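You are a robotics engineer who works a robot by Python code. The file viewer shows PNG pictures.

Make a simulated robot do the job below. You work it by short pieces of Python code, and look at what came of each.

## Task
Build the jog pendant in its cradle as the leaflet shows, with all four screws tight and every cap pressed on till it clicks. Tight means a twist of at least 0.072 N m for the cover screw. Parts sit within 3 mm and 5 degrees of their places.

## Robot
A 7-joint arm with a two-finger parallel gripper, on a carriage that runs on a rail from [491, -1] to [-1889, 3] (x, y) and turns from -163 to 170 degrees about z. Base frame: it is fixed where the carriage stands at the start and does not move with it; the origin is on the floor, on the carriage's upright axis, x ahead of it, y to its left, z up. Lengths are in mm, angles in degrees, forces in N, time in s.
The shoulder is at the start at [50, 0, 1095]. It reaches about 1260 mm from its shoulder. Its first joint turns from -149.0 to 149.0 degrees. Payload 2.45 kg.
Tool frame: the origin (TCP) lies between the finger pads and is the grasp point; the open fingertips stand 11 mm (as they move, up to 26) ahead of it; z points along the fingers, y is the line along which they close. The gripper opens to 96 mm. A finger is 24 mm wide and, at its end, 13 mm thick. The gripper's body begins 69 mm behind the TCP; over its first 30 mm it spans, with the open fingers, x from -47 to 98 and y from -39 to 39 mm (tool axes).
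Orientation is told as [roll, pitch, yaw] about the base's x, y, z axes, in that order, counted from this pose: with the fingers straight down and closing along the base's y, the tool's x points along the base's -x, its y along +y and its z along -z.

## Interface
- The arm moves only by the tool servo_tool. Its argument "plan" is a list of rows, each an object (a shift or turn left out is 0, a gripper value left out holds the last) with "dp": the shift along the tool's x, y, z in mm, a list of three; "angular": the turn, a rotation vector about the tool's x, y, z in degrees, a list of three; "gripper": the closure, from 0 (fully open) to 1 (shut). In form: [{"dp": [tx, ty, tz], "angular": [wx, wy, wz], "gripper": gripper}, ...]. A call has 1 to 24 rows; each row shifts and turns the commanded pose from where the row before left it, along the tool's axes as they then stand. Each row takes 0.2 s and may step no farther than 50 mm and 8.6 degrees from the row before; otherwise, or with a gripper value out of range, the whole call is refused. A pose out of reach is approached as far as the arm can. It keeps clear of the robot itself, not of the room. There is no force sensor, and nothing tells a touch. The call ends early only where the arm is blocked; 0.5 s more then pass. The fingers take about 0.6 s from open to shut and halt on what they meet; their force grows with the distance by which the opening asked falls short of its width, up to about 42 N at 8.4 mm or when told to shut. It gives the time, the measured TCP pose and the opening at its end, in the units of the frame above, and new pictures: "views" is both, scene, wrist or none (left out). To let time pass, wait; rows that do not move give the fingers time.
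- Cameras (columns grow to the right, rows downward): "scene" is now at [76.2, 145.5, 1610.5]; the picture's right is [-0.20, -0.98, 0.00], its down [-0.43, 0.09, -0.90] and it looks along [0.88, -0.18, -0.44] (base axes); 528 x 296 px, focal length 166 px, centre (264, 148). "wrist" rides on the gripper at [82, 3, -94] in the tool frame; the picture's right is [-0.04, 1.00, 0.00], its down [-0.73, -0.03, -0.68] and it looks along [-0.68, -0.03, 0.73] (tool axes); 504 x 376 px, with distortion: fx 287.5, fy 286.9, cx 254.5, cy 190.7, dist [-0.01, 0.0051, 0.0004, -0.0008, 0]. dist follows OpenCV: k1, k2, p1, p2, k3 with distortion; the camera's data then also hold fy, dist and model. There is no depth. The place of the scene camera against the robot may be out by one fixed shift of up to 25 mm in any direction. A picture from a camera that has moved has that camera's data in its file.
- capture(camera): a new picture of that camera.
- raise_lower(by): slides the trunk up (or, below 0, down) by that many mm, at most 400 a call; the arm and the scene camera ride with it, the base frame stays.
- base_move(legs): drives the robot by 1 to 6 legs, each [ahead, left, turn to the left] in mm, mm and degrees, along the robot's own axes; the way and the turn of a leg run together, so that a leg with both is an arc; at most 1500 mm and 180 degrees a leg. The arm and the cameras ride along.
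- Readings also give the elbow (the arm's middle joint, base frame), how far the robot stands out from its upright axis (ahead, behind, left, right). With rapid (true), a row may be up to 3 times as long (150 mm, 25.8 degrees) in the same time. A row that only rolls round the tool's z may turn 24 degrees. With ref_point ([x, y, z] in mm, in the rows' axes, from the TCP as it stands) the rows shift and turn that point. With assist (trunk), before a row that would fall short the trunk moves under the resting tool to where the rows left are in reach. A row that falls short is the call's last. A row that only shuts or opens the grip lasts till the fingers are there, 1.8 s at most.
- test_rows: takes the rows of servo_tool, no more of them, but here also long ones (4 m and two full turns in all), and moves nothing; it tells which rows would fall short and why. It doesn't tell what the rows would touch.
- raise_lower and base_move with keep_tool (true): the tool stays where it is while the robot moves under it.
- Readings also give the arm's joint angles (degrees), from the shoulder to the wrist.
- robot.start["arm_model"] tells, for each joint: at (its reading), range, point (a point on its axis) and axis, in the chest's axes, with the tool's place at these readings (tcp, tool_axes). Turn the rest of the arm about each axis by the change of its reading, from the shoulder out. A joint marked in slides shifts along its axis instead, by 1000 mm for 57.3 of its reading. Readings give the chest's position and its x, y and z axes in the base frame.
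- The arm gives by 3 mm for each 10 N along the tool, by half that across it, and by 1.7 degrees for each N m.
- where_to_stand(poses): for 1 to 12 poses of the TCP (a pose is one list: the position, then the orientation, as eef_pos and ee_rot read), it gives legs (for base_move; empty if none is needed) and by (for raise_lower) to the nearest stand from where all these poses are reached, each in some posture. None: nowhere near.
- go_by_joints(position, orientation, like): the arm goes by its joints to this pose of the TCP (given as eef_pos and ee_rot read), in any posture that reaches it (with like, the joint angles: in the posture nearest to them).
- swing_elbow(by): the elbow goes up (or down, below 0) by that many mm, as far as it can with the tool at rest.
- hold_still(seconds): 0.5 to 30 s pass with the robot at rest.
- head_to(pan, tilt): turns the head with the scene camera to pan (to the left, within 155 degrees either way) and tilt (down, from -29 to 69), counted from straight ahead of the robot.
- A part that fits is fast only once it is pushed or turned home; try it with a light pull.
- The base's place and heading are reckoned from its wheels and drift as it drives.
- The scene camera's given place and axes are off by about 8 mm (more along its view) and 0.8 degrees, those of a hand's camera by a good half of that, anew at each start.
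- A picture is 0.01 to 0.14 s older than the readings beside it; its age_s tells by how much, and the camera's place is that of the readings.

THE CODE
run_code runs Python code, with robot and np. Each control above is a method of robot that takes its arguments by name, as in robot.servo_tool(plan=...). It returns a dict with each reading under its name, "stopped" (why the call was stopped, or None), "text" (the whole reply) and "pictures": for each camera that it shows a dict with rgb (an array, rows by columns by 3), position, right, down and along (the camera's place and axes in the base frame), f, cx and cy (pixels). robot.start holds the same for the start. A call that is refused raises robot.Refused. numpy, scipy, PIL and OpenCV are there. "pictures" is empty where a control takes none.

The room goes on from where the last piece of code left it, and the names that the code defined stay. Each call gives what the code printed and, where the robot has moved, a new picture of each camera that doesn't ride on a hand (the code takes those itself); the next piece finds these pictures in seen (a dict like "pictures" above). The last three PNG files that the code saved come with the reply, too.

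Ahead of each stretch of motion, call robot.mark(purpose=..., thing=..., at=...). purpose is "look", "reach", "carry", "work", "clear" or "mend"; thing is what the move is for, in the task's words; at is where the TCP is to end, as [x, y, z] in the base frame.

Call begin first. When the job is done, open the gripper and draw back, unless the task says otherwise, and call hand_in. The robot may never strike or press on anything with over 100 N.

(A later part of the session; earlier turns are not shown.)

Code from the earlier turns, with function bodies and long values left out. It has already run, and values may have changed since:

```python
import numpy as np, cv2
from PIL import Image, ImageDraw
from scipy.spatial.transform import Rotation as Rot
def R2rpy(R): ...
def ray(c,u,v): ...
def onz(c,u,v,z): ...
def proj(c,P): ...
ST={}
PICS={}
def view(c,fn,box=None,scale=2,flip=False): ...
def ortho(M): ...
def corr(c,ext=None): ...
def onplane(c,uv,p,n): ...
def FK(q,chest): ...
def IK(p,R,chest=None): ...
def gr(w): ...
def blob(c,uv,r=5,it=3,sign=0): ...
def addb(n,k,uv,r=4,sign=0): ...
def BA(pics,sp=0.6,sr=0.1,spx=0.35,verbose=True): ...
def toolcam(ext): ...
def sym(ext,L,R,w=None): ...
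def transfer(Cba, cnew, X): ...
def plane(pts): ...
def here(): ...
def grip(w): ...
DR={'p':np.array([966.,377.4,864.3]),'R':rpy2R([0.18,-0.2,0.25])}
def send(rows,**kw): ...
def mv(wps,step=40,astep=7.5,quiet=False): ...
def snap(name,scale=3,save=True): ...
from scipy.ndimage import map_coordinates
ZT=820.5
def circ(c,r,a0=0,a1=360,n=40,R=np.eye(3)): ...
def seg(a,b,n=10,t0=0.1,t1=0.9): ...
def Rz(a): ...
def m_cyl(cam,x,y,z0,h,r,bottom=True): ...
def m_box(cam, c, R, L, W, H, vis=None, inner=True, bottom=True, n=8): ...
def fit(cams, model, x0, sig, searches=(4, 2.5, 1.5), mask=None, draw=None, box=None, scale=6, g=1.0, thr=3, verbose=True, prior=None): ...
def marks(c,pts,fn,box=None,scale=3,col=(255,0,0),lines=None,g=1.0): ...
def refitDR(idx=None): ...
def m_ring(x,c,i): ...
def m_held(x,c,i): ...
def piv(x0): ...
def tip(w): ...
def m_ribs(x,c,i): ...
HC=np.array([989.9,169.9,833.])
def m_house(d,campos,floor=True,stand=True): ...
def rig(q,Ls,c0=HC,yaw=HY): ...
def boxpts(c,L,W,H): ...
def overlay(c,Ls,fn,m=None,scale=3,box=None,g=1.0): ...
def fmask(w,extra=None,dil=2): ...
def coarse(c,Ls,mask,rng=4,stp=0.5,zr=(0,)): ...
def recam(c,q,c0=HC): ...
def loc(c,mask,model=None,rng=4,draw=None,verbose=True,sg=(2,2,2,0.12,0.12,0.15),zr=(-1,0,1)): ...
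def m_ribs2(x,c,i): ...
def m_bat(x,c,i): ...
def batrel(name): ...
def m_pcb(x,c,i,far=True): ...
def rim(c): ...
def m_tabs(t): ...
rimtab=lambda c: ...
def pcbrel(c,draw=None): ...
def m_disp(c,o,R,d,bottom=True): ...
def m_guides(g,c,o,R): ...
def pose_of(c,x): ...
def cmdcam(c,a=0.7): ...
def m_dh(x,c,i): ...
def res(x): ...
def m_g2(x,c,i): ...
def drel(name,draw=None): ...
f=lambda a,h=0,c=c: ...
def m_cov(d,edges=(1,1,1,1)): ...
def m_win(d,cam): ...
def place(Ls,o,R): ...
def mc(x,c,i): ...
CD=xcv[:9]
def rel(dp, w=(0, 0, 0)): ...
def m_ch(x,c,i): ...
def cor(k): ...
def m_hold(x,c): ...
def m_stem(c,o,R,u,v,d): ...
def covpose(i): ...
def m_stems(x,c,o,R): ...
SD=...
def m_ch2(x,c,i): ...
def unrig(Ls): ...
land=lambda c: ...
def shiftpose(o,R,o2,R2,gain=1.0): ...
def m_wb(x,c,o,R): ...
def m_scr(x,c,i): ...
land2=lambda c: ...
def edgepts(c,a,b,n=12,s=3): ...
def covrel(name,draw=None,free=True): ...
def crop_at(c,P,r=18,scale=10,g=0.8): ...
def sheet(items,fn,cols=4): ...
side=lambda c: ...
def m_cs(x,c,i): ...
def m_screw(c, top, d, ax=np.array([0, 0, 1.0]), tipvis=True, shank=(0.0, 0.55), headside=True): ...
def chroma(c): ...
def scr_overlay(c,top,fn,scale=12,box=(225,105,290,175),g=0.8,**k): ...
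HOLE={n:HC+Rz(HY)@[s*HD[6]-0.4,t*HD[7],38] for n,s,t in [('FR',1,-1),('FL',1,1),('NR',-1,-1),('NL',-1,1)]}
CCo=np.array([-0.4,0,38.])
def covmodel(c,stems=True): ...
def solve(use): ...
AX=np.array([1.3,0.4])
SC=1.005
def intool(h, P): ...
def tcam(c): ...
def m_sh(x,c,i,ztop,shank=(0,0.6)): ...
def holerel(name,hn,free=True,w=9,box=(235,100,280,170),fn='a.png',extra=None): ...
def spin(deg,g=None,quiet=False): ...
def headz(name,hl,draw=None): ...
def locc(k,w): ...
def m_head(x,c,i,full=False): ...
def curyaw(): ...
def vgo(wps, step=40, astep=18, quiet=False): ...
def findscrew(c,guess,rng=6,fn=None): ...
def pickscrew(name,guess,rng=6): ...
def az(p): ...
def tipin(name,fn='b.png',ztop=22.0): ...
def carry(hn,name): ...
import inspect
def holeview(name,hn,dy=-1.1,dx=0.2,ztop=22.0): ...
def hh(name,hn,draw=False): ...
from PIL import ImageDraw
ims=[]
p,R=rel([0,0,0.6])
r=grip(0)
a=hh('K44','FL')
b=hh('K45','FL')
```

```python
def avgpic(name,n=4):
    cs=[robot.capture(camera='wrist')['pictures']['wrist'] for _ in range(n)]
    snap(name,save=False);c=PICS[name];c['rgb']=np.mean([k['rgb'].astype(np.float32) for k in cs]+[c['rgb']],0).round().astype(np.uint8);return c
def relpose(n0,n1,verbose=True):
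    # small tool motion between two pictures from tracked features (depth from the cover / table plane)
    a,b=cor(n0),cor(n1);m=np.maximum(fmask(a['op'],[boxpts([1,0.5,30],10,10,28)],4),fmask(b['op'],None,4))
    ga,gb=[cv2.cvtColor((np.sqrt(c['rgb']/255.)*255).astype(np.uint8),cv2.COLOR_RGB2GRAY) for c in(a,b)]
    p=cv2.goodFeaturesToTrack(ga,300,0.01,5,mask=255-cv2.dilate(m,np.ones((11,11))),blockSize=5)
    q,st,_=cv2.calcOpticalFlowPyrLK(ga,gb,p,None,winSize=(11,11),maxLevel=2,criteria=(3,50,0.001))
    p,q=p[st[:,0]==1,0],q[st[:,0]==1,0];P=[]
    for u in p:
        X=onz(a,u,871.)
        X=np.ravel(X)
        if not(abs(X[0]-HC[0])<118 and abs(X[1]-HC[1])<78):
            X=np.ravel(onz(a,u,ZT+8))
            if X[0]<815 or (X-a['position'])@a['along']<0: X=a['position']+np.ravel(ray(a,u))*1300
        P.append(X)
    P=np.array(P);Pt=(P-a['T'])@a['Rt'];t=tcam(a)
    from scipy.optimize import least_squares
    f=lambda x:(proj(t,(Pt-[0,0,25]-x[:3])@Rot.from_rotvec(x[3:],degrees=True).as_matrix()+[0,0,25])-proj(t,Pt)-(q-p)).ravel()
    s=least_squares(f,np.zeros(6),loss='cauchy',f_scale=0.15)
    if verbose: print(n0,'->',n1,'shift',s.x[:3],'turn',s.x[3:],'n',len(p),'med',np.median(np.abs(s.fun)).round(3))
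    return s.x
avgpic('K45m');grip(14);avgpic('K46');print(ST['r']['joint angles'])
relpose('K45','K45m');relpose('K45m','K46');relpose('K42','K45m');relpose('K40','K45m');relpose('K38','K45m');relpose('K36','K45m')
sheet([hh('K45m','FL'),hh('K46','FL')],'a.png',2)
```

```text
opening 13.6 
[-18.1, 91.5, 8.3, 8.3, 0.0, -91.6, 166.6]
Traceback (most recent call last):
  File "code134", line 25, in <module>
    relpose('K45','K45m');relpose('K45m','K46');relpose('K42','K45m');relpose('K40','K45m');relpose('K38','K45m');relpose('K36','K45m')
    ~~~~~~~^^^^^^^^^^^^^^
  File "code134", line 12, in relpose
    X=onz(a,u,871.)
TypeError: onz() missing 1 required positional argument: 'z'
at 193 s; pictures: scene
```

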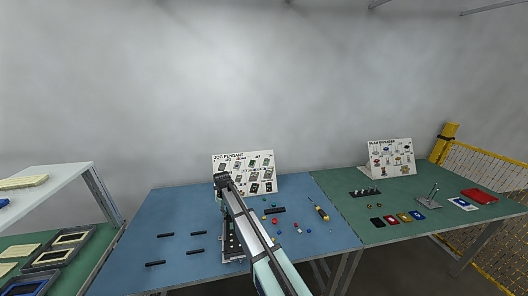

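```python
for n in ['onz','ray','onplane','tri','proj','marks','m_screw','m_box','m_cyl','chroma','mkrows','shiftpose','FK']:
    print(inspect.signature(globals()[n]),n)
def relpose(n0,n1,verbose=True):
    a,b=cor(n0),cor(n1);m=np.maximum(fmask(a['op'],[boxpts([1,0.5,30],10,10,28)],4),fmask(b['op'],None,4))
    ga,gb=[cv2.cvtColor((np.sqrt(c['rgb']/255.)*255).astype(np.uint8),cv2.COLOR_RGB2GRAY) for c in(a,b)]
    p=cv2.goodFeaturesToTrack(ga,300,0.01,5,mask=255-cv2.dilate(m,np.ones((11,11))),blockSize=5)
    q,st,_=cv2.calcOpticalFlowPyrLK(ga,gb,p,None,winSize=(11,11),maxLevel=2,criteria=(3,50,0.001))
    p,q=p[st[:,0]==1,0],q[st[:,0]==1,0];P=[]
    for u in p:
        X=np.ravel(onz(a,u[0],u[1],871.))
        if not(abs(X[0]-HC[0])<118 and abs(X[1]-HC[1])<78):
            X=np.ravel(onz(a,u[0],u[1],ZT+8))
            if X[0]<815 or (X-a['position'])@a['along']<0:
                d=np.ravel(ray(a,u[0],u[1]));X=a['position']+d/np.linalg.norm(d)*1300
        P.append(X)
    P=np.array(P);Pt=(P-a['T'])@a['Rt'];t=tcam(a)
    from scipy.optimize import least_squares
    f=lambda x:(proj(t,(Pt-[0,0,25]-x[:3])@Rot.from_rotvec(x[3:],degrees=True).as_matrix()+[0,0,25])-proj(t,Pt)-(q-p)).ravel()
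    s=least_squares(f,np.zeros(6),loss='cauchy',f_scale=0.15)
    if verbose: print(n0,'->',n1,'shift',s.x[:3],'turn',s.x[3:],'n',len(p),'med',np.median(np.abs(s.fun)).round(3))
    return s.x
relpose('K45','K45m');relpose('K45m','K46');relpose('K42','K45m');relpose('K40','K45m');relpose('K38','K45m');relpose('K36','K45m');relpose('K20','K21');relpose('K43','K44')
sheet([hh('K45m','FL'),hh('K46','FL')],'a.png',2)
```

```text
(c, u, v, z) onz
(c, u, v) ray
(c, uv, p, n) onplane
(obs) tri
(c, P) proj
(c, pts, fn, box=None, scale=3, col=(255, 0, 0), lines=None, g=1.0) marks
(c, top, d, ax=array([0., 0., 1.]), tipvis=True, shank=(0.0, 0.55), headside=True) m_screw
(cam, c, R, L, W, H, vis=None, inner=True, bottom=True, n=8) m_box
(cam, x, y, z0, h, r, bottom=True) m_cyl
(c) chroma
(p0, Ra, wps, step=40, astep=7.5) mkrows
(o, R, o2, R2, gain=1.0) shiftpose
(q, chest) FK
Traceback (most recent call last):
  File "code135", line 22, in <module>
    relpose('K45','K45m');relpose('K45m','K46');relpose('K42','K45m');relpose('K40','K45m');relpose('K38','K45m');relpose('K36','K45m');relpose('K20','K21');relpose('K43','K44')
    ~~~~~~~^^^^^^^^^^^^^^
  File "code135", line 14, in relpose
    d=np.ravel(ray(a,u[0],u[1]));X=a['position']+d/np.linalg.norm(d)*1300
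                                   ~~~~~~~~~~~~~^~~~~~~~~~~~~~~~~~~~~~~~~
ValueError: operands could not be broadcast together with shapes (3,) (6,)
at 193 s; pictures: none, as the robot has not moved
```

```python
from scipy.optimize import least_squares
def relpose(n0,n1,verbose=True):
    a,b=cor(n0),cor(n1);m=np.maximum(fmask(a['op'],[boxpts([1,0.5,30],10,10,28)],4),fmask(b['op'],None,4))
    ga,gb=[cv2.cvtColor((np.sqrt(c['rgb']/255.)*255).astype(np.uint8),cv2.COLOR_RGB2GRAY) for c in(a,b)]
    p=cv2.goodFeaturesToTrack(ga,300,0.01,5,mask=255-cv2.dilate(m,np.ones((11,11))),blockSize=5)
    q,st,_=cv2.calcOpticalFlowPyrLK(ga,gb,p,None,winSize=(11,11),maxLevel=2,criteria=(3,50,0.001))
    p,q=p[st[:,0]==1,0],q[st[:,0]==1,0];P=[]
    for u in p:
        X=np.ravel(onz(a,u[0],u[1],871.))
        if not(abs(X[0]-HC[0])<118 and abs(X[1]-HC[1])<78):
            X=np.ravel(onz(a,u[0],u[1],ZT+8))
            if X[0]<815 or (X-a['position'])@a['along']<0:
                d=np.ravel(ray(a,u[0],u[1])[1]);X=a['position']+d/np.linalg.norm(d)*1300
        P.append(X)
    P=np.array(P);Pt=(P-a['T'])@a['Rt'];t=tcam(a)
    f=lambda x:(proj(t,(Pt-[0,0,25]-x[:3])@Rot.from_rotvec(x[3:],degrees=True).as_matrix()+[0,0,25])-proj(t,Pt)-(q-p)).ravel()
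    s=least_squares(f,np.zeros(6),loss='cauchy',f_scale=0.15)
    if verbose: print(n0,'->',n1,'shift',s.x[:3],'turn',s.x[3:],'n',len(p),'med',np.median(np.abs(s.fun)).round(3))
    return s.x
relpose('K45','K45m');relpose('K45m','K46');relpose('K42','K45m');relpose('K40','K45m');relpose('K38','K45m');relpose('K36','K45m');relpose('K20','K21');relpose('K43','K44')
sheet([hh('K45m','FL'),hh('K46','FL')],'a.png',2)
```

```text
K45 -> K45m shift [ 0.07 -0.01 -0.11] turn [-0.02  0.   -0.  ] n 230 med 0.226
K45m -> K46 shift [ 0.01  0.05 -0.21] turn [-0.    0.02  0.26] n 225 med 0.122
K42 -> K45m shift [-0.04  0.06 -0.08] turn [ 0.06 -0.05 -0.36] n 227 med 0.188
K40 -> K45m shift [0.33 0.11 0.34] turn [ 0.05 -0.05 -0.15] n 221 med 0.227
K38 -> K45m shift [0.31 0.08 0.25] turn [ 0.41 -0.12 -0.41] n 202 med 0.233
K36 -> K45m shift [0.24 0.05 2.17] turn [ 0.21 -0.14  0.09] n 226 med 0.282
K20 -> K21 shift [-0.13 -0.22  0.22] turn [-0.03  0.01  0.14] n 142 med 0.329
K43 -> K44 shift [0.07 0.28 0.74] turn [-0.01  0.05 -0.11] n 172 med 0.233
K45m yaw -149 open 8.8 hole [ 0.93 -0.28 26.62] head z 22.32 y 0.07  h 4.30 cmdz 897.2
K46 yaw -149 open 13.6 hole [ 0.93  0.28 26.69] head z 22.45 y 0.10  h 4.25 cmdz 897.2
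at 193 s; pictures: a.png
```

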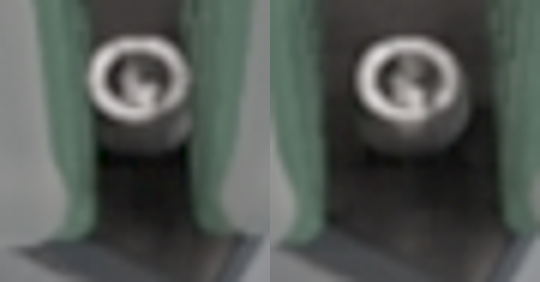

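```python
def pshift(n0,n1,box,mask=None):
    a,b=[cv2.GaussianBlur(np.sqrt(PICS[n]['rgb'].astype(np.float32).mean(2)),(0,0),0.7) for n in(n0,n1)]
    Y,X=np.mgrid[box[1]:box[3],box[0]:box[2]];X,Y=X.ravel(),Y.ravel()
    if mask is not None: k=mask(X,Y);X,Y=X[k],Y[k]
    A=a[Y,X]
    f=lambda x:map_coordinates(b,[Y+x[1],X+x[0]],order=3)*x[2]+x[3]-A
    return least_squares(f,[0,0,1,0],diff_step=None,loss='soft_l1',f_scale=0.3).x[:2]
t=tcam(PICS['K45m']);hc=proj(t,[1.2,0.1,22])[0];print(hc)
ring=lambda X,Y:(np.hypot((X-hc[0])/8,(Y-hc[1])/6.8)>0.72)&(np.hypot((X-hc[0])/8,(Y-hc[1])/6.8)<1.3)&(abs(X-hc[0])<6.5)
for a,b in [('K36','K38'),('K38','K40'),('K40','K42'),('K42','K45m'),('K42','K45'),('K45m','K46')]:
    print(a,b,'head',pshift(a,b,(240,135,275,165),ring),'corner',pshift(a,b,(232,100,262,122)),'edge',pshift(a,b,(290,120,340,150)))
sheet([marks(tcam(PICS[n]),[],'/tmp/t.png',(215,90,300,170),7,g=0.6) for n in('K42','K45m')],'a.png',2)
```

```text
[256.38 151.72]
K36 K38 head [ 0. -0.] corner [-0.06  0.87] edge [0.01 0.35]
K38 K40 head [-0.08 -0.77] corner [ 0. -0.] edge [-0.02  0.24]
K40 K42 head [-0.    0.12] corner [-0.02  0.83] edge [0.01 0.56]
K42 K45m head [ 0.14 -0.53] corner [-0.   -0.24] edge [-0.    0.23]
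K42 K45 head [-0.02 -0.66] corner [-0.01 -0.23] edge [-0.01  0.2 ]
K45m K46 head [-0.02 -0.21] corner [-0.02 -0.22] edge [-0.07 -0.64]
at 193 s; pictures: a.png
```

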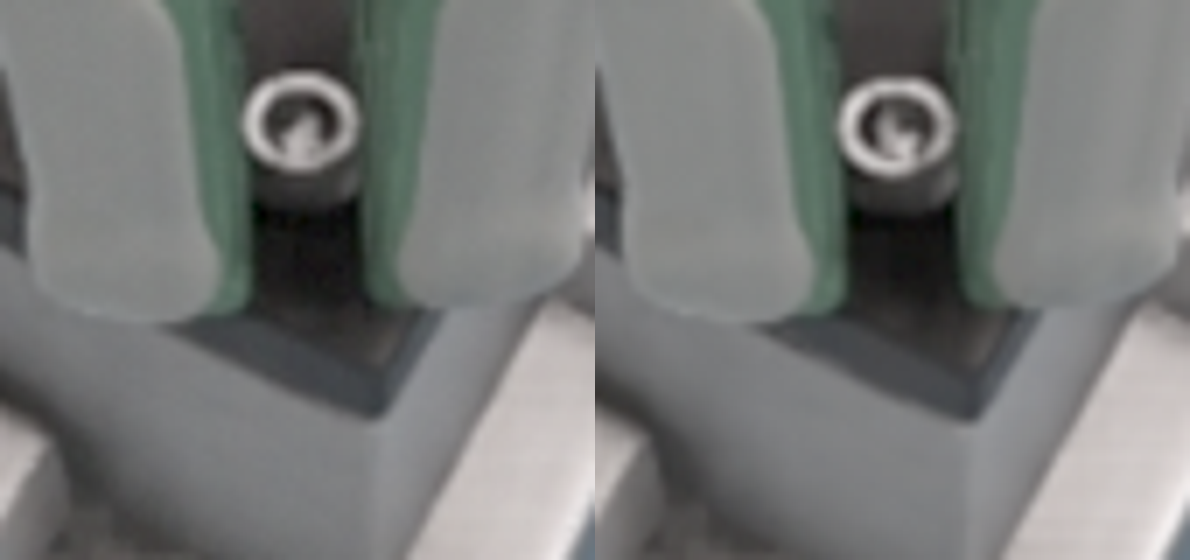

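```python
for n in ['K16','K17','K18','K20','K24','K39','K44']: print(n,PICS[n]['cp'],R2rpy(PICS[n]['cR']))
print(CD,CCo)
H=HOLE['FR'];y=curyaw();y1=y+334-(az(HOLE['FL'])-az(H));print(y,y1,az(H)+167)
tgt=PICS['K17']['cp'].copy();tgt[2]=905
robot.mark(purpose='reach',thing='cover screw',at=[float(tgt[0]),float(tgt[1]),897.])
p=DR['p'].copy();d=tgt-p;d[2]=0
vgo([(p+[0,0,10],None,None,10),(p+0.08*d+[0,0,24],y+0.08*(y1-y),None),(p+0.92*d+[0,0,24],y+0.95*(y1-y),None),(tgt,y1,None,10)])
snap('K47',save=False);sheet([hh('K47','FR')],'a.png',1);view(PICS['K47'],'b.png',scale=2,flip=True)
```

```text
K16 [1093.8   106.61  899.2 ] [   0.    0. -158.]
K17 [1093.8   106.61  899.2 ] [  0.   0. 176.]
K18 [1093.8   106.61  897.  ] [  0.   0. 176.]
K20 [1093.8   106.61  897.  ] [   0.    0. -158.]
K24 [1093.8   106.61  900.  ] [  0.   0. 176.]
K39 [1093.82  232.32  898.3 ] [   0.      0.   -174.83]
K44 [1093.82  232.32  897.2 ] [   0.      0.   -174.83]
[226.95 148.51   2.66  30.07  48.21  91.13  83.54 -27.41  21.43] [-0.4  0.  38. ]
-148.82854828076117 175.6069024766756 175.60690247667515
t 197.3 T [1093.58  107.28  906.37] [ -0.12   0.02 175.97] open 13.6 | T-cmd [-0.22  0.67  1.37] [ 0.12 -0.03  0.36] j [-8.6, 92.2, 7.4, 7.4, 0.0, -92.1, -167.4]
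K47 yaw 176 open 13.6 hole [ 1.15  0.4  34.45] head z 23.12 y 0.95  h 11.33 cmdz 905.0
at 197 s; pictures: scene, a.png, b.png
```

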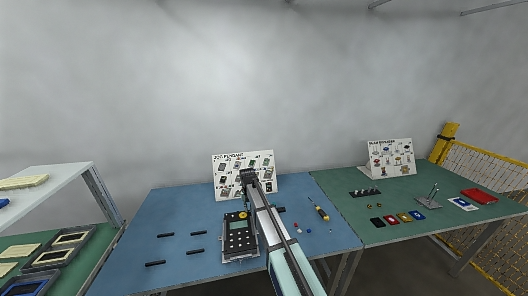

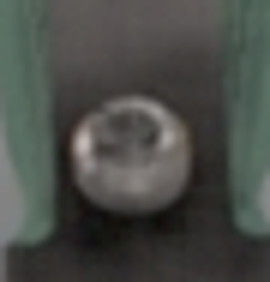

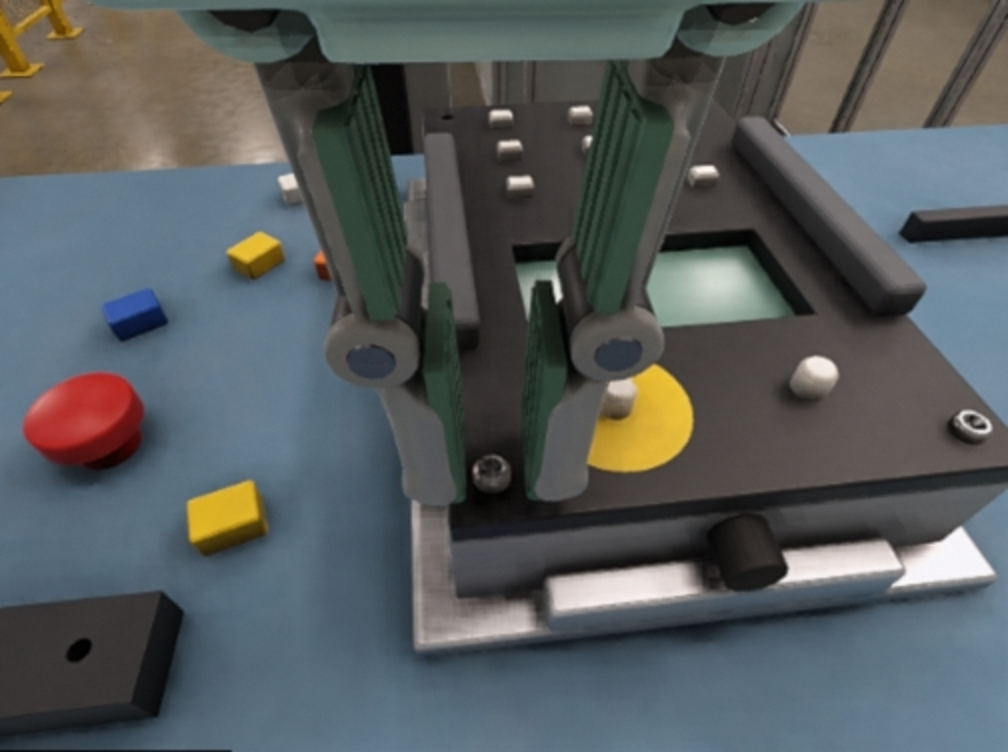

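```python
p,R=rel([0,0.4,8.0]);mv([(p,R,None,4)])
robot.mark(purpose='work',thing='cover screw',at=[1093.,107.,897.])
r=grip(0);snap('K48',save=False);a=hh('K48','FR')
if r['opening']>7.5: spin(334)
avgpic('K49');b=hh('K49','FR')
sheet([a,b,hh('K20','FR')],'a.png',3)
```

```text
t 198.3 T [1093.8   106.86  899.57] [ -0.04   0.02 175.75] open 13.6 | T-cmd [0.03 0.65 2.57] [ 0.04 -0.02  0.14] eef-cmd [ 0.73 -0.91  1.1 ] j [-8.6, 91.6, 7.4, 7.4, 0.0, -91.5, -167.3]
opening 8.9 
K48 yaw 176 open 8.9 hole [ 0.44 -0.31 26.99] head z 23.03 y -0.02  h 3.96 cmdz 897.0
t 202.2 j7 167.2 open 8.9 T-cmd [0.31 0.94 0.04] yaw lag [-0.19 -0.1   0.19]
K49 yaw -158 open 8.9 hole [ 0.79 -0.72 27.08] head z 22.57 y 0.05  h 4.51 cmdz 897.0
K20 yaw -158 open 8.7 hole [-0.31 -0.54 27.85] head z 23.02 y 0.05  h 4.83 cmdz 897.0
at 202 s; pictures: scene, a.png
```

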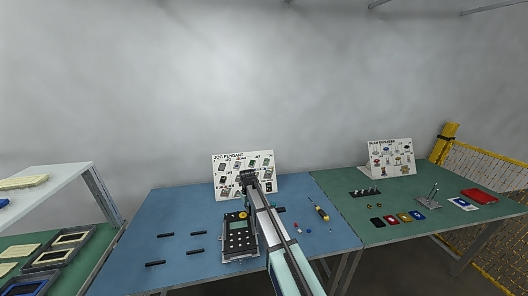

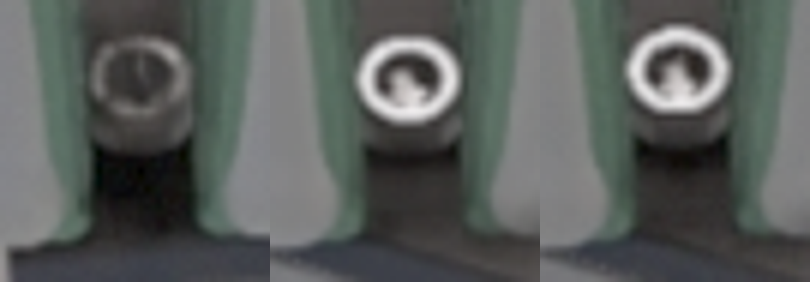

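```python
grip(14);avgpic('K50');print(ST['r']['joint angles'])
relpose('K49','K50');relpose('K20','K49')
for a,b in [('K20','K49'),('K49','K50')]:
    print(a,b,'head',pshift(a,b,(240,135,275,165),ring),'corner',pshift(a,b,(232,100,268,122)))
sheet([marks(tcam(PICS[n]),[],'/tmp/t.png',(215,90,300,170),6,g=0.6) for n in('K20','K49','K50')],'a.png',3)
```

```text
opening 13.6 
[-8.6, 91.6, 7.4, 7.4, -0.1, -91.6, 166.9]
K49 -> K50 shift [-0.   -0.34 -0.34] turn [0.  0.  0.3] n 190 med 0.133
K20 -> K49 shift [-0.76  0.07  0.71] turn [-0.13 -0.07  0.24] n 147 med 0.181
K20 K49 head [ 0.02 -1.51] corner [ 0.14 -0.44]
K49 K50 head [ 0.6 -0.4] corner [-0.   -0.24]
at 203 s; pictures: scene, a.png
```

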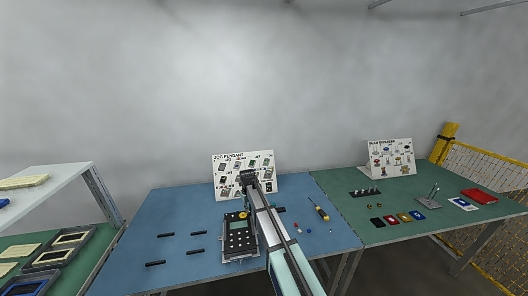

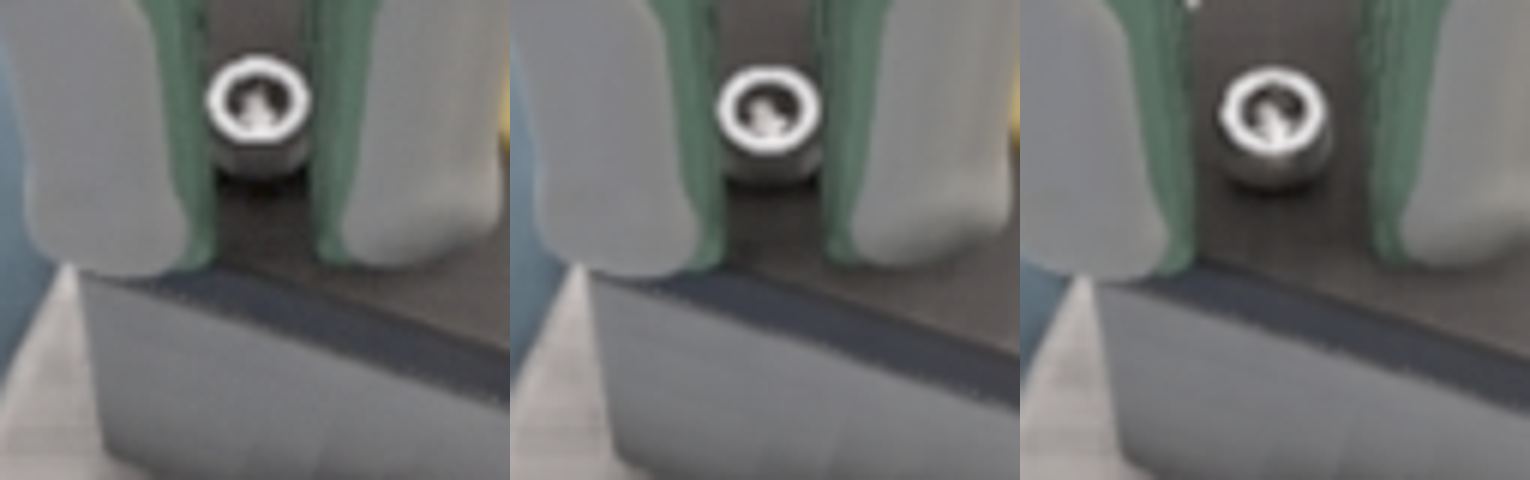

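```python
spin(-334);snap('K51',save=False);z=hh('K51','FR')
r=grip(0);snap('K52',save=False);a=hh('K52','FR')
if r['opening']>7.5: spin(334)
avgpic('K53');b=hh('K53','FR')
for n0,n1 in [('K49','K53')]:
    print(n0,n1,'head',pshift(n0,n1,(240,135,275,165),ring),'corner',pshift(n0,n1,(232,100,268,122)));relpose(n0,n1)
sheet([z,a,hh('K49','FR'),b],'a.png',4)
```

```text
t 206.1 j7 -167.2 open 13.6 T-cmd [-1.05  0.86  1.66] yaw lag [ 0.11 -0.11 -0.08]
K51 yaw 176 open 13.6 hole [ 0.69  0.42 26.46] head z 23.20 y 0.50  h 3.26 cmdz 897.0
opening 8.8 
K52 yaw 176 open 8.8 hole [ 0.95 -0.37 26.67] head z 23.14 y -0.01  h 3.53 cmdz 897.0
t 210.2 j7 166.6 open 8.8 T-cmd [0.06 0.26 1.36] yaw lag [-0.26  0.23 -0.45]
K53 yaw -158 open 8.8 hole [-0.03 -0.59 27.29] head z 23.25 y 0.06  h 4.03 cmdz 897.0
K49 K53 head [-0.02  0.48] corner [0.08 0.97]
K49 -> K53 shift [ 0.51  0.   -0.15] turn [-0.19  0.34 -0.27] n 192 med 0.18
K49 yaw -158 open 8.9 hole [ 0.79 -0.72 27.08] head z 22.57 y 0.05  h 4.51 cmdz 897.0
at 210 s; pictures: scene, a.png
```

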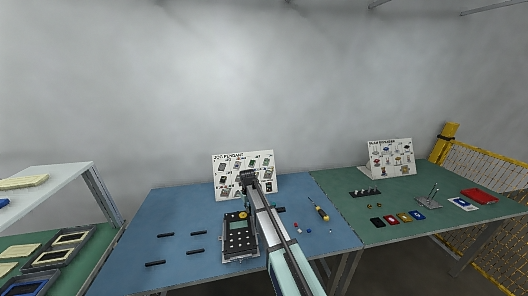

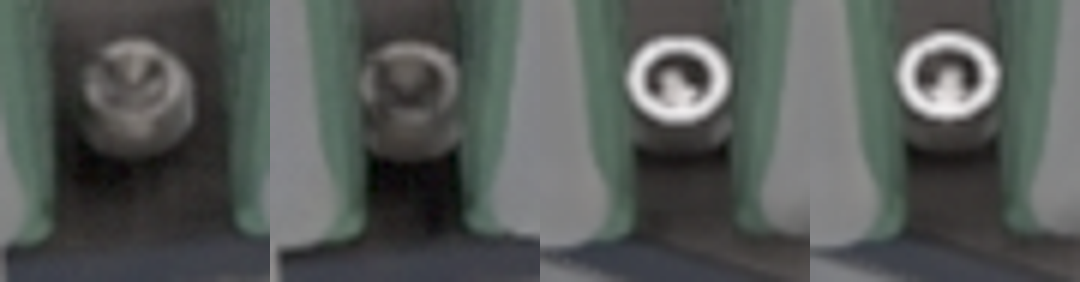

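```python
grip(14);avgpic('K54');print(ST['r']['joint angles'])
relpose('K53','K54');relpose('K50','K54')
for a,b in [('K50','K54'),('K53','K54')]:
    print(a,b,'head',pshift(a,b,(240,135,275,165),ring),'corner',pshift(a,b,(232,100,268,122)))
sheet([marks(tcam(PICS[n]),[],'/tmp/t.png',(215,90,300,170),6,g=0.6) for n in('K50','K53','K54')],'a.png',3);view(PICS['K54'],'b.png',scale=3,flip=True)
```

```text
opening 14.5 
[-8.6, 91.6, 7.4, 7.4, -0.2, -91.3, 167.1]
K53 -> K54 shift [-0.07  0.23 -0.35] turn [-0.02  0.01  0.76] n 172 med 0.149
K50 -> K54 shift [ 0.48  0.58 -0.18] turn [-0.19  0.34  0.19] n 168 med 0.211
K50 K54 head [-0.61  0.38] corner [-0.07  1.19]
K53 K54 head [-0.06 -0.53] corner [-0.    0.05]
at 211 s; pictures: scene, a.png, b.png
```

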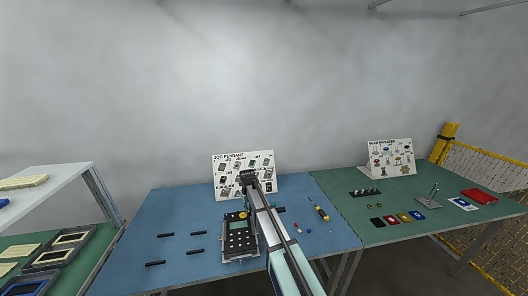

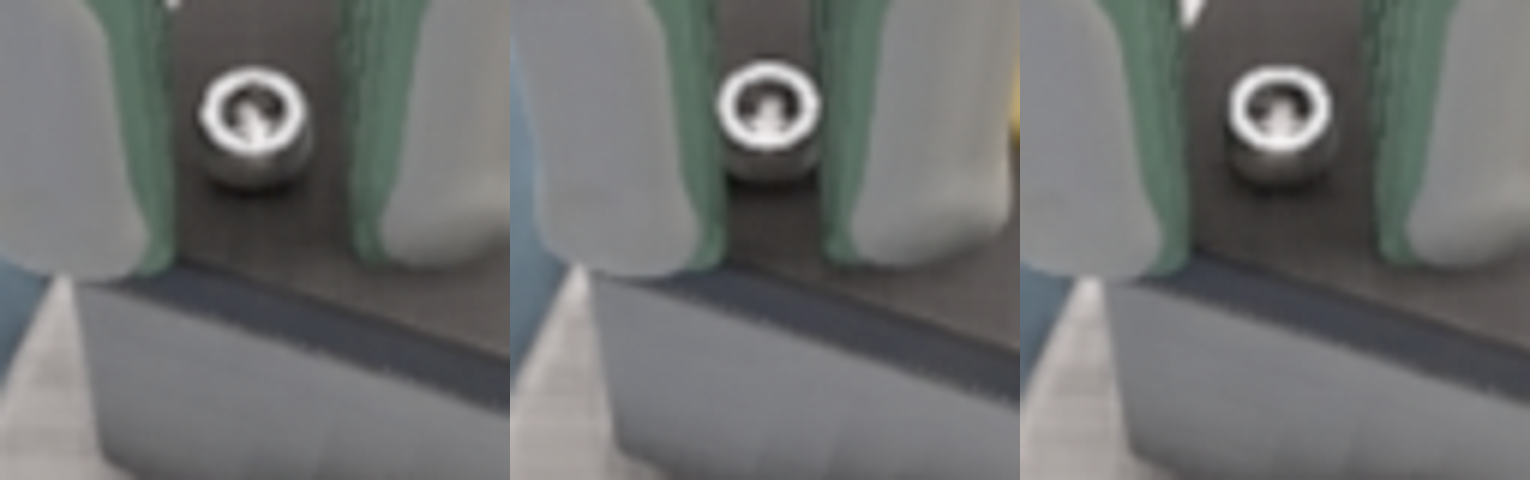

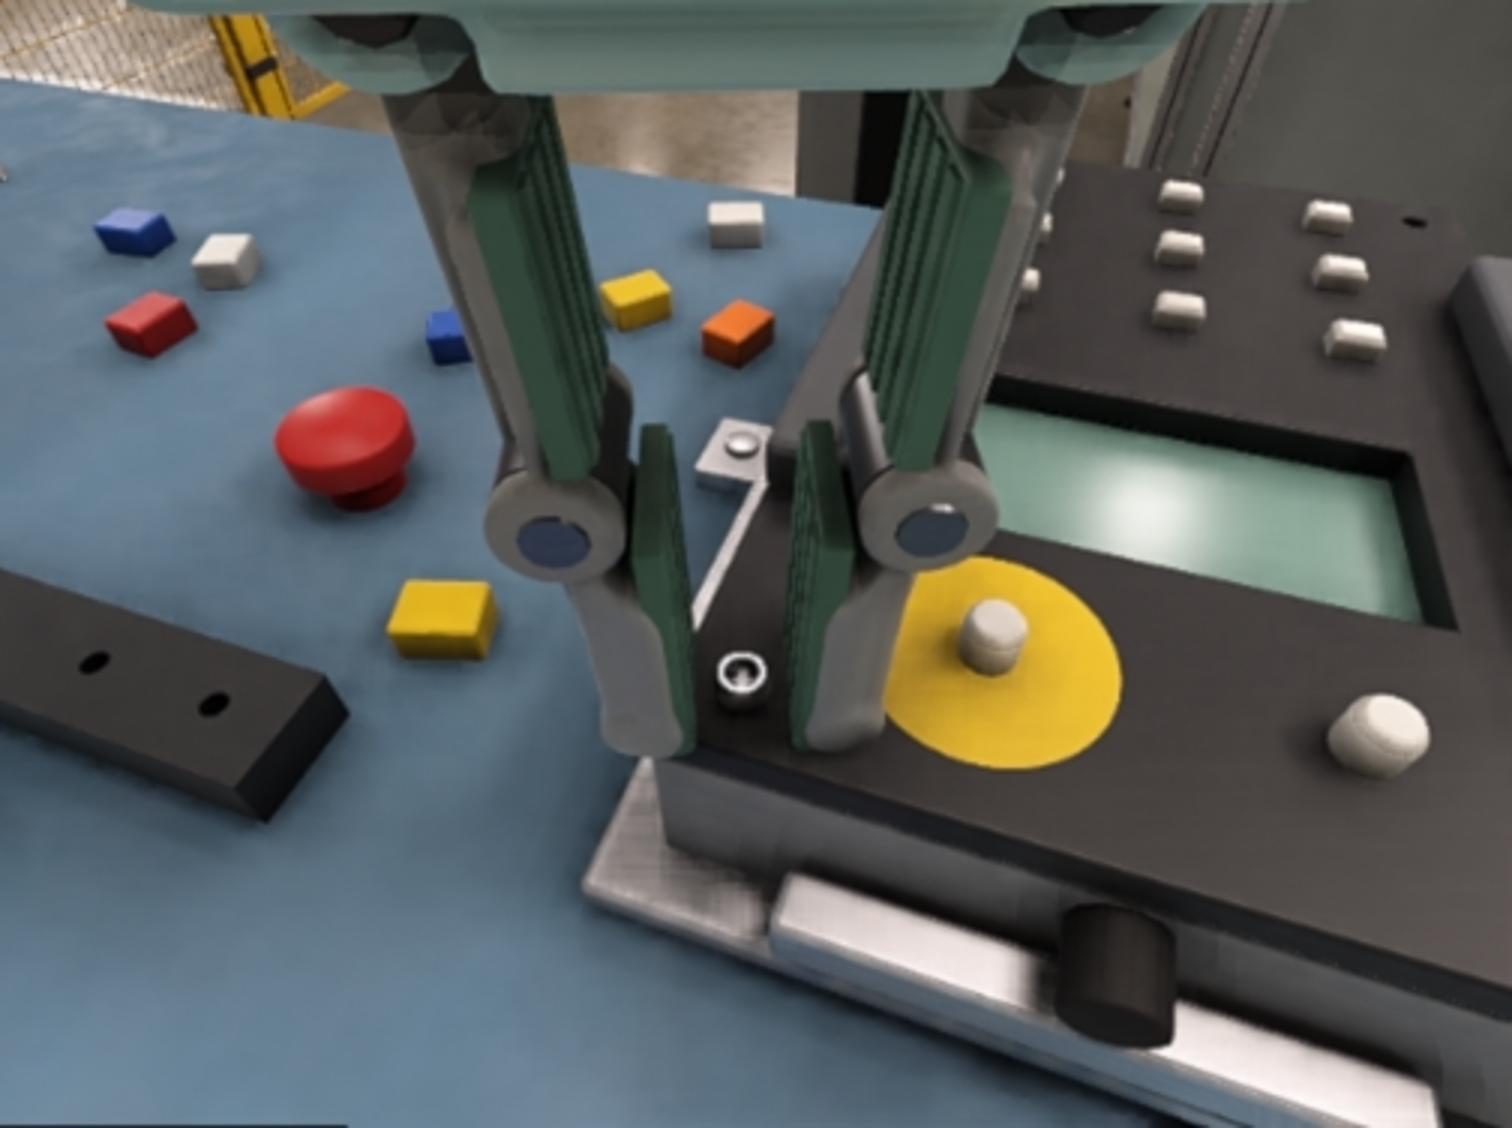

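```python
def nip(n0,name,deg=35):
    spin(-deg,quiet=True);r=grip(0);spin(deg);avgpic(name+'g');grip(14);avgpic(name)
    relpose(name+'g',name)
    print('head',pshift(n0,name,(240,135,275,165),ring),'corner',pshift(n0,name,(232,100,268,122)))
def socket(names,fn='a.png',r=12,sc=14):
    ims=[]
    for n in names:
        a=PICS[n]['rgb'];s=pshift(names[0],n,(240,135,275,165),ring) if n!=names[0] else np.zeros(2)
        M=np.array([[-1/sc,0,hc[0]+s[0]+r],[0,-1/sc,hc[1]+s[1]+r]])
        im=Image.fromarray(cv2.warpAffine(a,M,(2*r*sc,2*r*sc),flags=cv2.INTER_CUBIC|cv2.WARP_INVERSE_MAP));ImageDraw.Draw(im).text((2,2),n);ims.append(im)
    sheet(ims,fn,min(len(ims),4))
nip('K54','K55');socket(['K49','K50','K53','K54','K55g','K55','K20','K21'])
```

```text
opening 8.5 
t 213.6 j7 166.6 open 8.5 T-cmd [-0.29  0.67  0.59] yaw lag [-0.06  0.14 -0.25]
opening 14.4 
K55g -> K55 shift [-0.03  0.12 -0.19] turn [-0.05  0.03  0.19] n 168 med 0.101
head [ 0.02 -0.02] corner [-0.   -0.46]
at 214 s; pictures: scene, a.png
```

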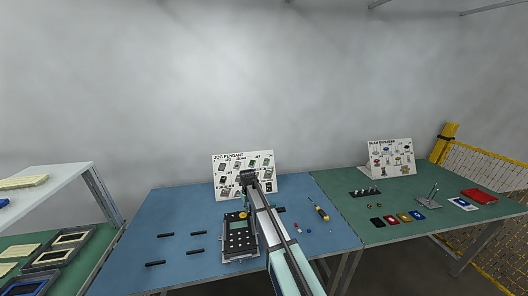

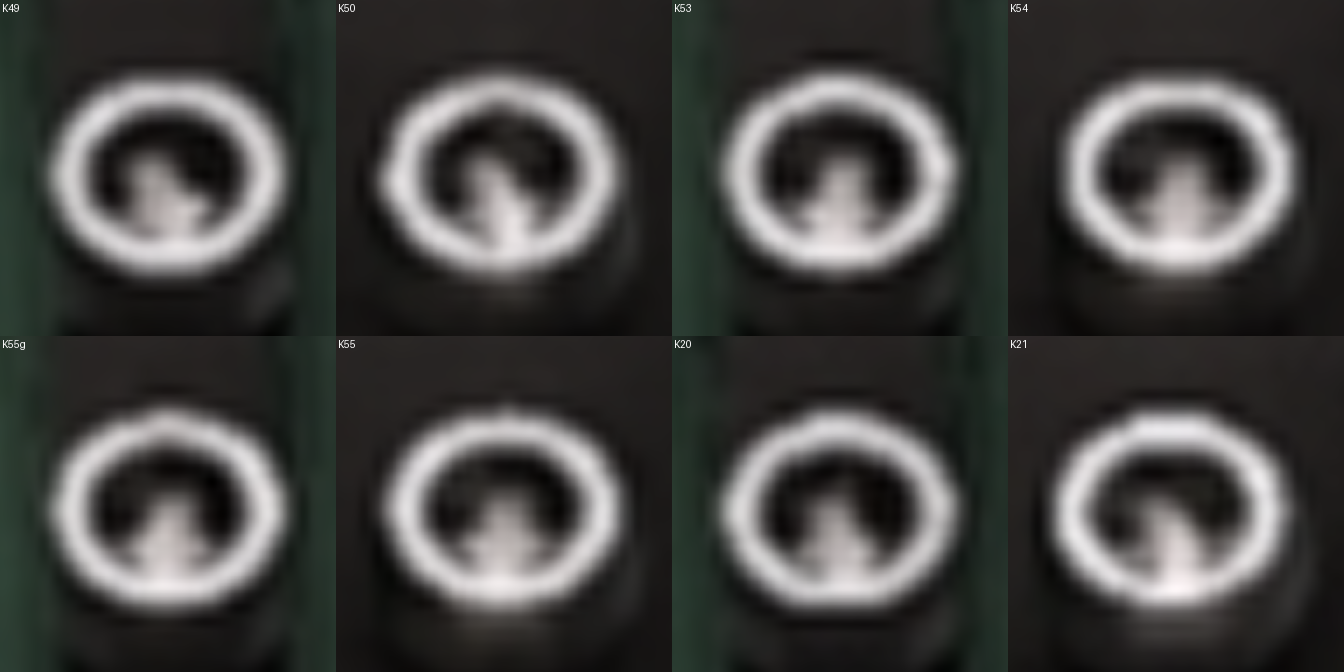

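```python
relpose('K54','K55');relpose('K53','K55g')
LC={}
for n in ['K45m','K54','K47','K36']:
    c=cor(n);LC[n]=loc(c,fmask(c['op'],[boxpts([1,0.5,48],10,10,28)]),model=covmodel,verbose=False,sg=(3,3,3,.12,.12,.15),zr=(-2,-1,0,1,2))
c=LC['K45m'];marks(c,[],'a.png',(404,300,504,376),10)
print(proj(c,[915,-300,ZT]),proj(c,[915,-300,ZT+26]))
print(SD,SC)
```

```text
K54 -> K55 shift [ 0.06 -0.04  0.06] turn [ 0.2  -0.18 -0.44] n 190 med 0.176
K53 -> K55g shift [-0.01  0.12 -0.13] turn [ 0.25 -0.18  0.15] n 176 med 0.129
[[492.81 347.59]] [[503.26 366.1 ]]
[-27.55  30.67  38.04   6.54   8.81   7.32   1.  ] 1.005
at 214 s; pictures: a.png
```

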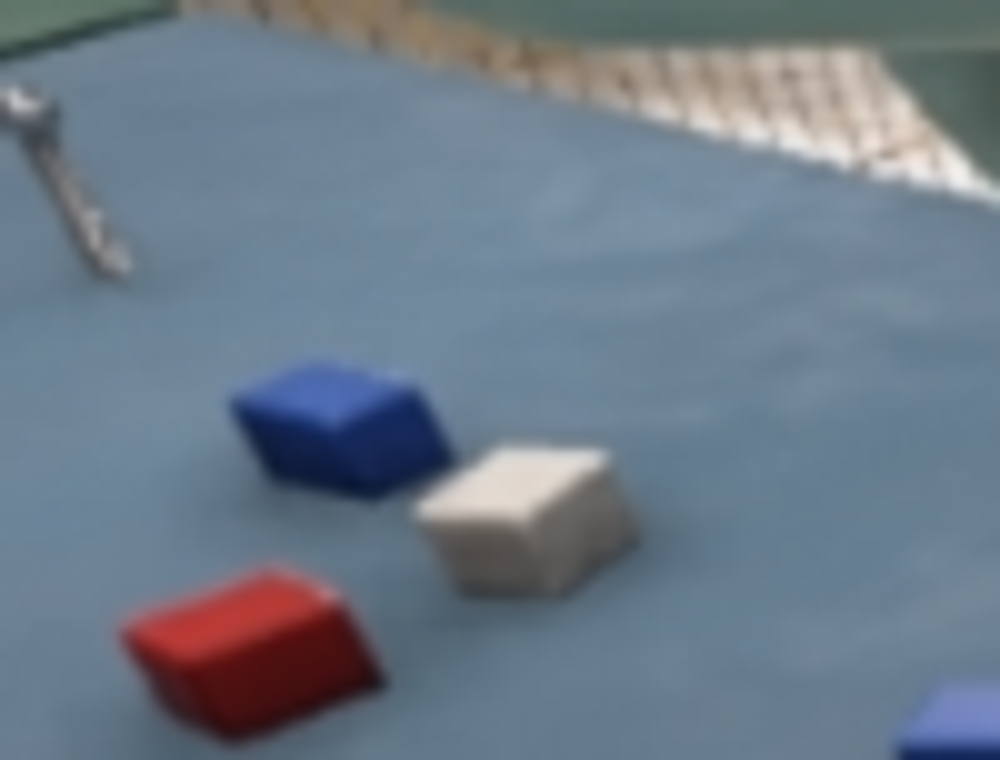

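```python
g4=np.ravel(onz(LC['K45m'],491.5,348.5,ZT+0.5));print(g4)
p=DR['p'].copy();y=curyaw();tgt=np.array([g4[0]+1,g4[1]-0.5,893.]);y1=az(tgt)
robot.mark(purpose='reach',thing='cover screw',at=[float(tgt[0]),float(tgt[1]),867.])
d=tgt-p;d[2]=0;print(y,y1)
vgo([(p+[0,0,12],None,None,12),(p+0.06*d+[0,0,30],y+0.05*(y1-y),20),(p+0.92*d+[0,0,20],y1,None,40),(tgt,y1,None,18)])
c=snap('K56',scale=2);x,t=findscrew(c,g4[:2],10,'a.png')
```

```text
[ 912.33 -300.39  821.  ]
-158.39309752332395 -29.662307018853227
t 217.5 T [ 913.89 -299.81  893.13] [  0.29  -0.17 -29.51] open 20.1 | T-cmd [0.57 1.08 0.13] [ 0.16 -0.29  0.15] j [29.5, 91.4, 4.3, 4.3, 0.2, -91.2, 0.1]
screw [ 912.9  -303.83] head top in tool [-0.95 -3.36 47.53]
at 218 s; pictures: scene, K56.png, a.png
```

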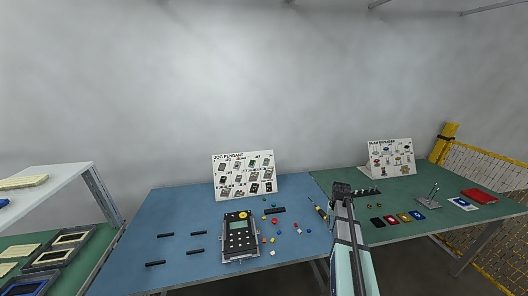

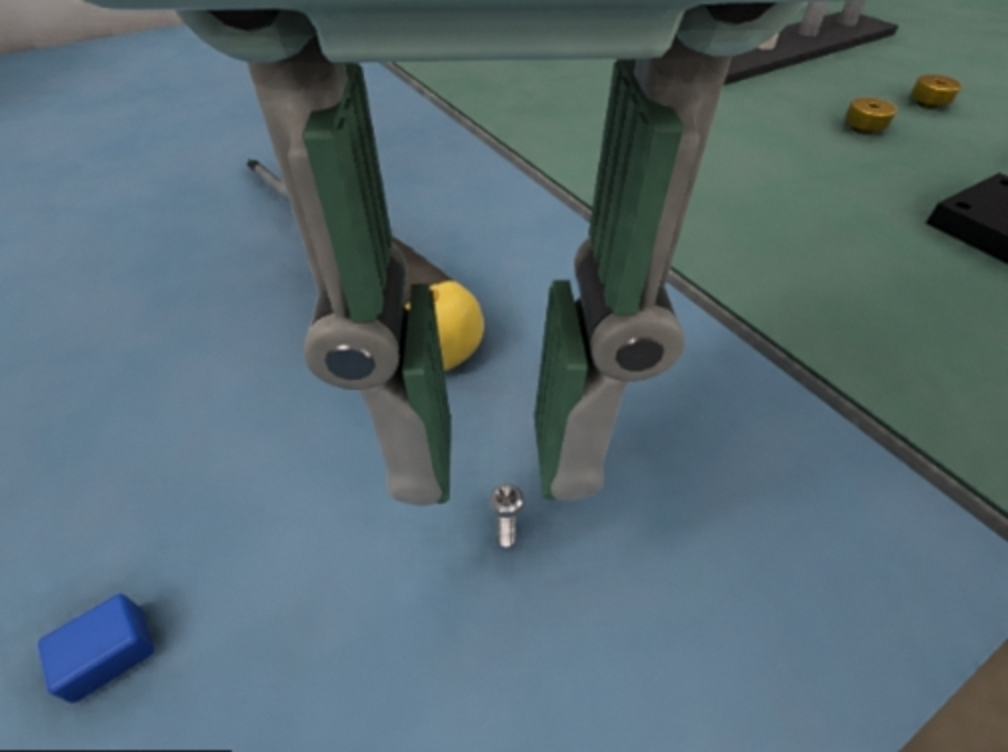

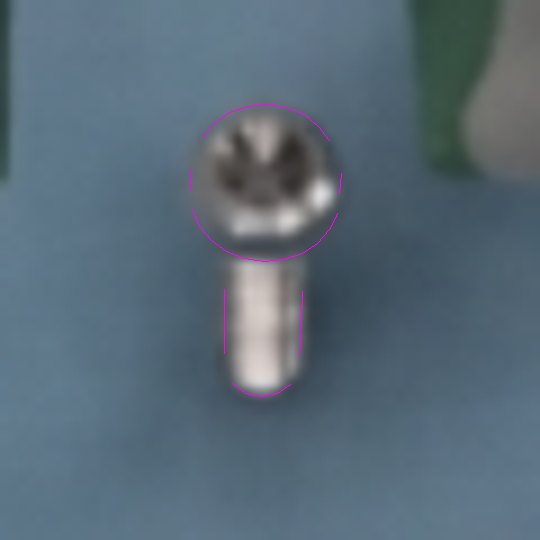

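```python
x,t=pickscrew('K56',x,2)
```

```text
screw [ 912.91 -303.83] head top in tool [-0.95 -3.36 47.53]
t 218.7 T [ 913.93 -304.04  867.28] [  0.1   -0.13 -29.59] open 20.1 | T-cmd [0.51 1.24 0.58] [ 0.02 -0.16  0.07] j [29.9, 88.9, 4.4, 4.4, 0.1, -88.8, -0.3]
screw [ 914.02 -302.32] head top in tool [ 0.93  2.43 21.38]
at 219 s; pictures: scene, a.png, b.png
```

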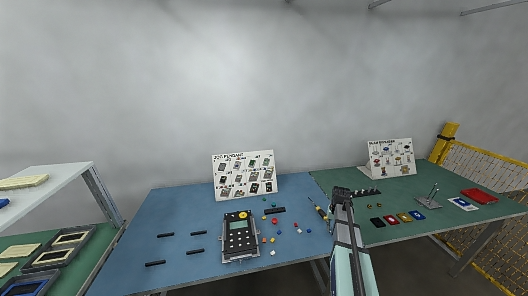

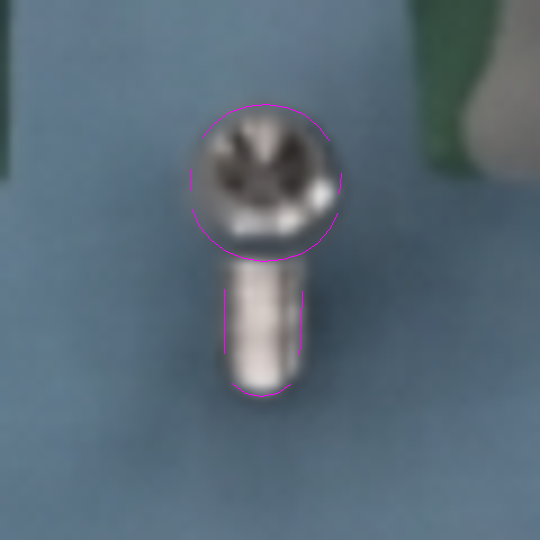

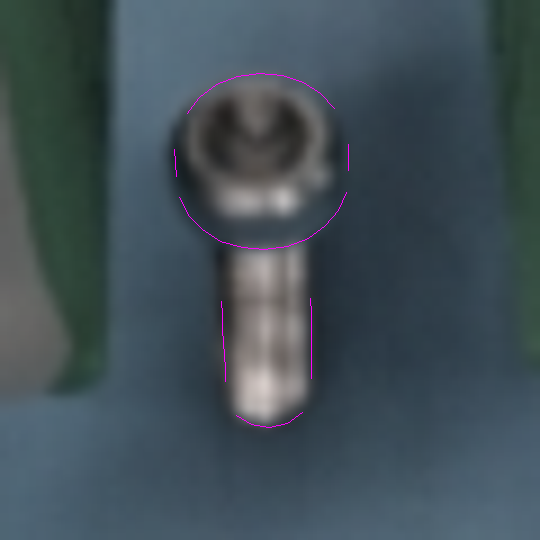

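```python
p,R=rel([-0.2,1.8,0]);mv([(p,R,None)])
c=snap('K57',save=False);x,t=findscrew(c,x,3,'a.png')
if abs(t[1]-AX[1])<0.7:
    grip(0);snap('K58',save=False);xs=tipin('K58',ztop=21.5);tc=tcam(PICS['K58'])
    marks(tc,[],'b.png',(230,90,285,170),9,g=0.6,lines=[proj(tc,l) for l in m_sh(xs,tc,0,21.5)])
```

```text
t 219.4 T [ 915.35 -303.96  866.58] [  0.17  -0.2  -29.64] open 20.1 | T-cmd [ 0.86 -0.15 -0.12] [ 0.05 -0.26  0.02] eef-cmd [ 0.52 -0.89 -0.2 ] j [29.7, 88.9, 4.4, 4.4, 0.1, -88.7, -0.1]
screw [ 914.76 -302.31] head top in tool [ 0.82  1.29 21.17]
at 219 s; pictures: scene, a.png
```

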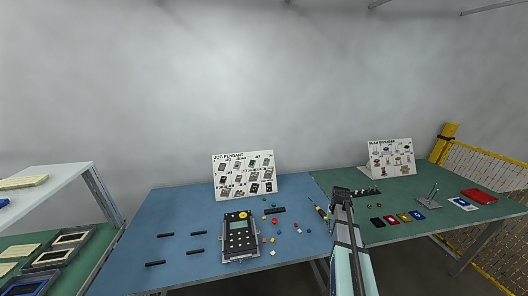

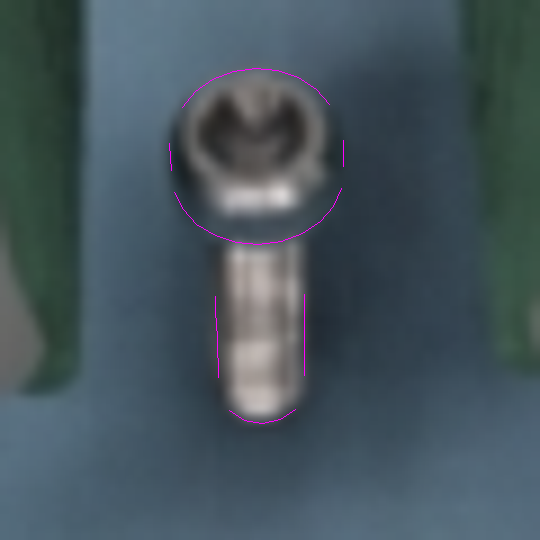

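```python
p,R=rel([0,0.85,0]);mv([(p,R,None)])
grip(0);snap('K58',save=False);xs=tipin('K58',ztop=21.5);tc=tcam(PICS['K58'])
marks(tc,[],'b.png',(230,90,285,170),9,g=0.6,lines=[proj(tc,l) for l in m_sh(xs,tc,0,21.5)])
```

```text
t 219.8 T [ 916.03 -302.91  867.27] [  0.14  -0.2  -29.5 ] open 20.1 | T-cmd [1.13 0.16 0.57] [ 0.03 -0.24  0.17] eef-cmd [ 0.1  -1.03  0.1 ] j [29.6, 88.9, 4.4, 4.4, 0.1, -88.7, 0.0]
opening 9.0 
K58 head xy [0.61 0.33] tip xy [ 0.36 -0.5 ]
at 221 s; pictures: scene, b.png
```

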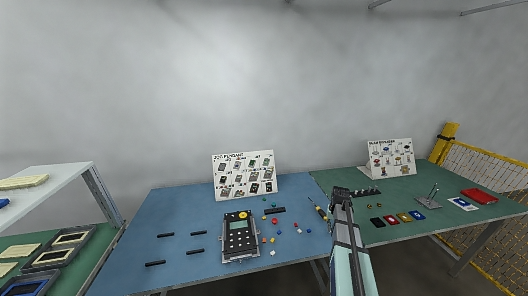

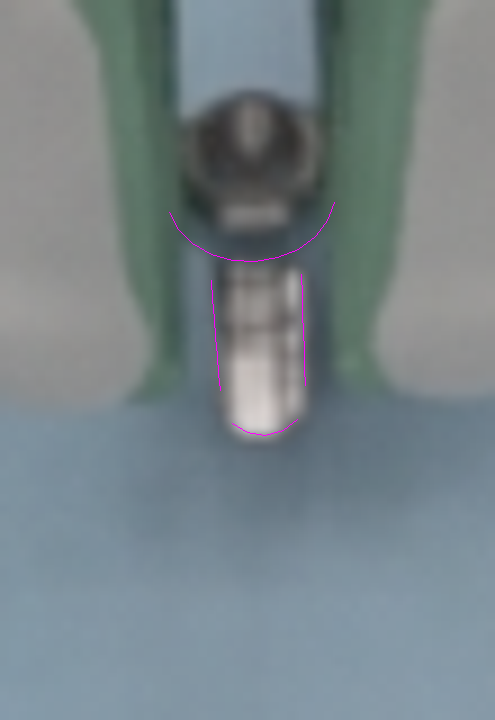

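```python
hl,xh,xs=carry('NR','K59');view(PICS['K59'],'b.png',scale=2,flip=True)
```

```text
t 224.8 T [888.01 107.83 924.88] [  0.05   0.22 179.15] open 9.0 | T-cmd [-1.05  0.54  1.38] [-0.05 -0.22  0.04] j [-12.1, 95.1, 1.7, 1.7, -0.1, -94.9, -167.1]
K59 hole in tool [-0.25  0.61 54.5 ] T*-cmd [-2.44  1.39  1.29] rot [-0.05 -0.22  0.04]
K59 head xy [1.06 0.4 ] tip xy [ 0.3  -0.13]
hole seen [-0.96  0.51]
at 225 s; pictures: scene, a.png, b.png
```

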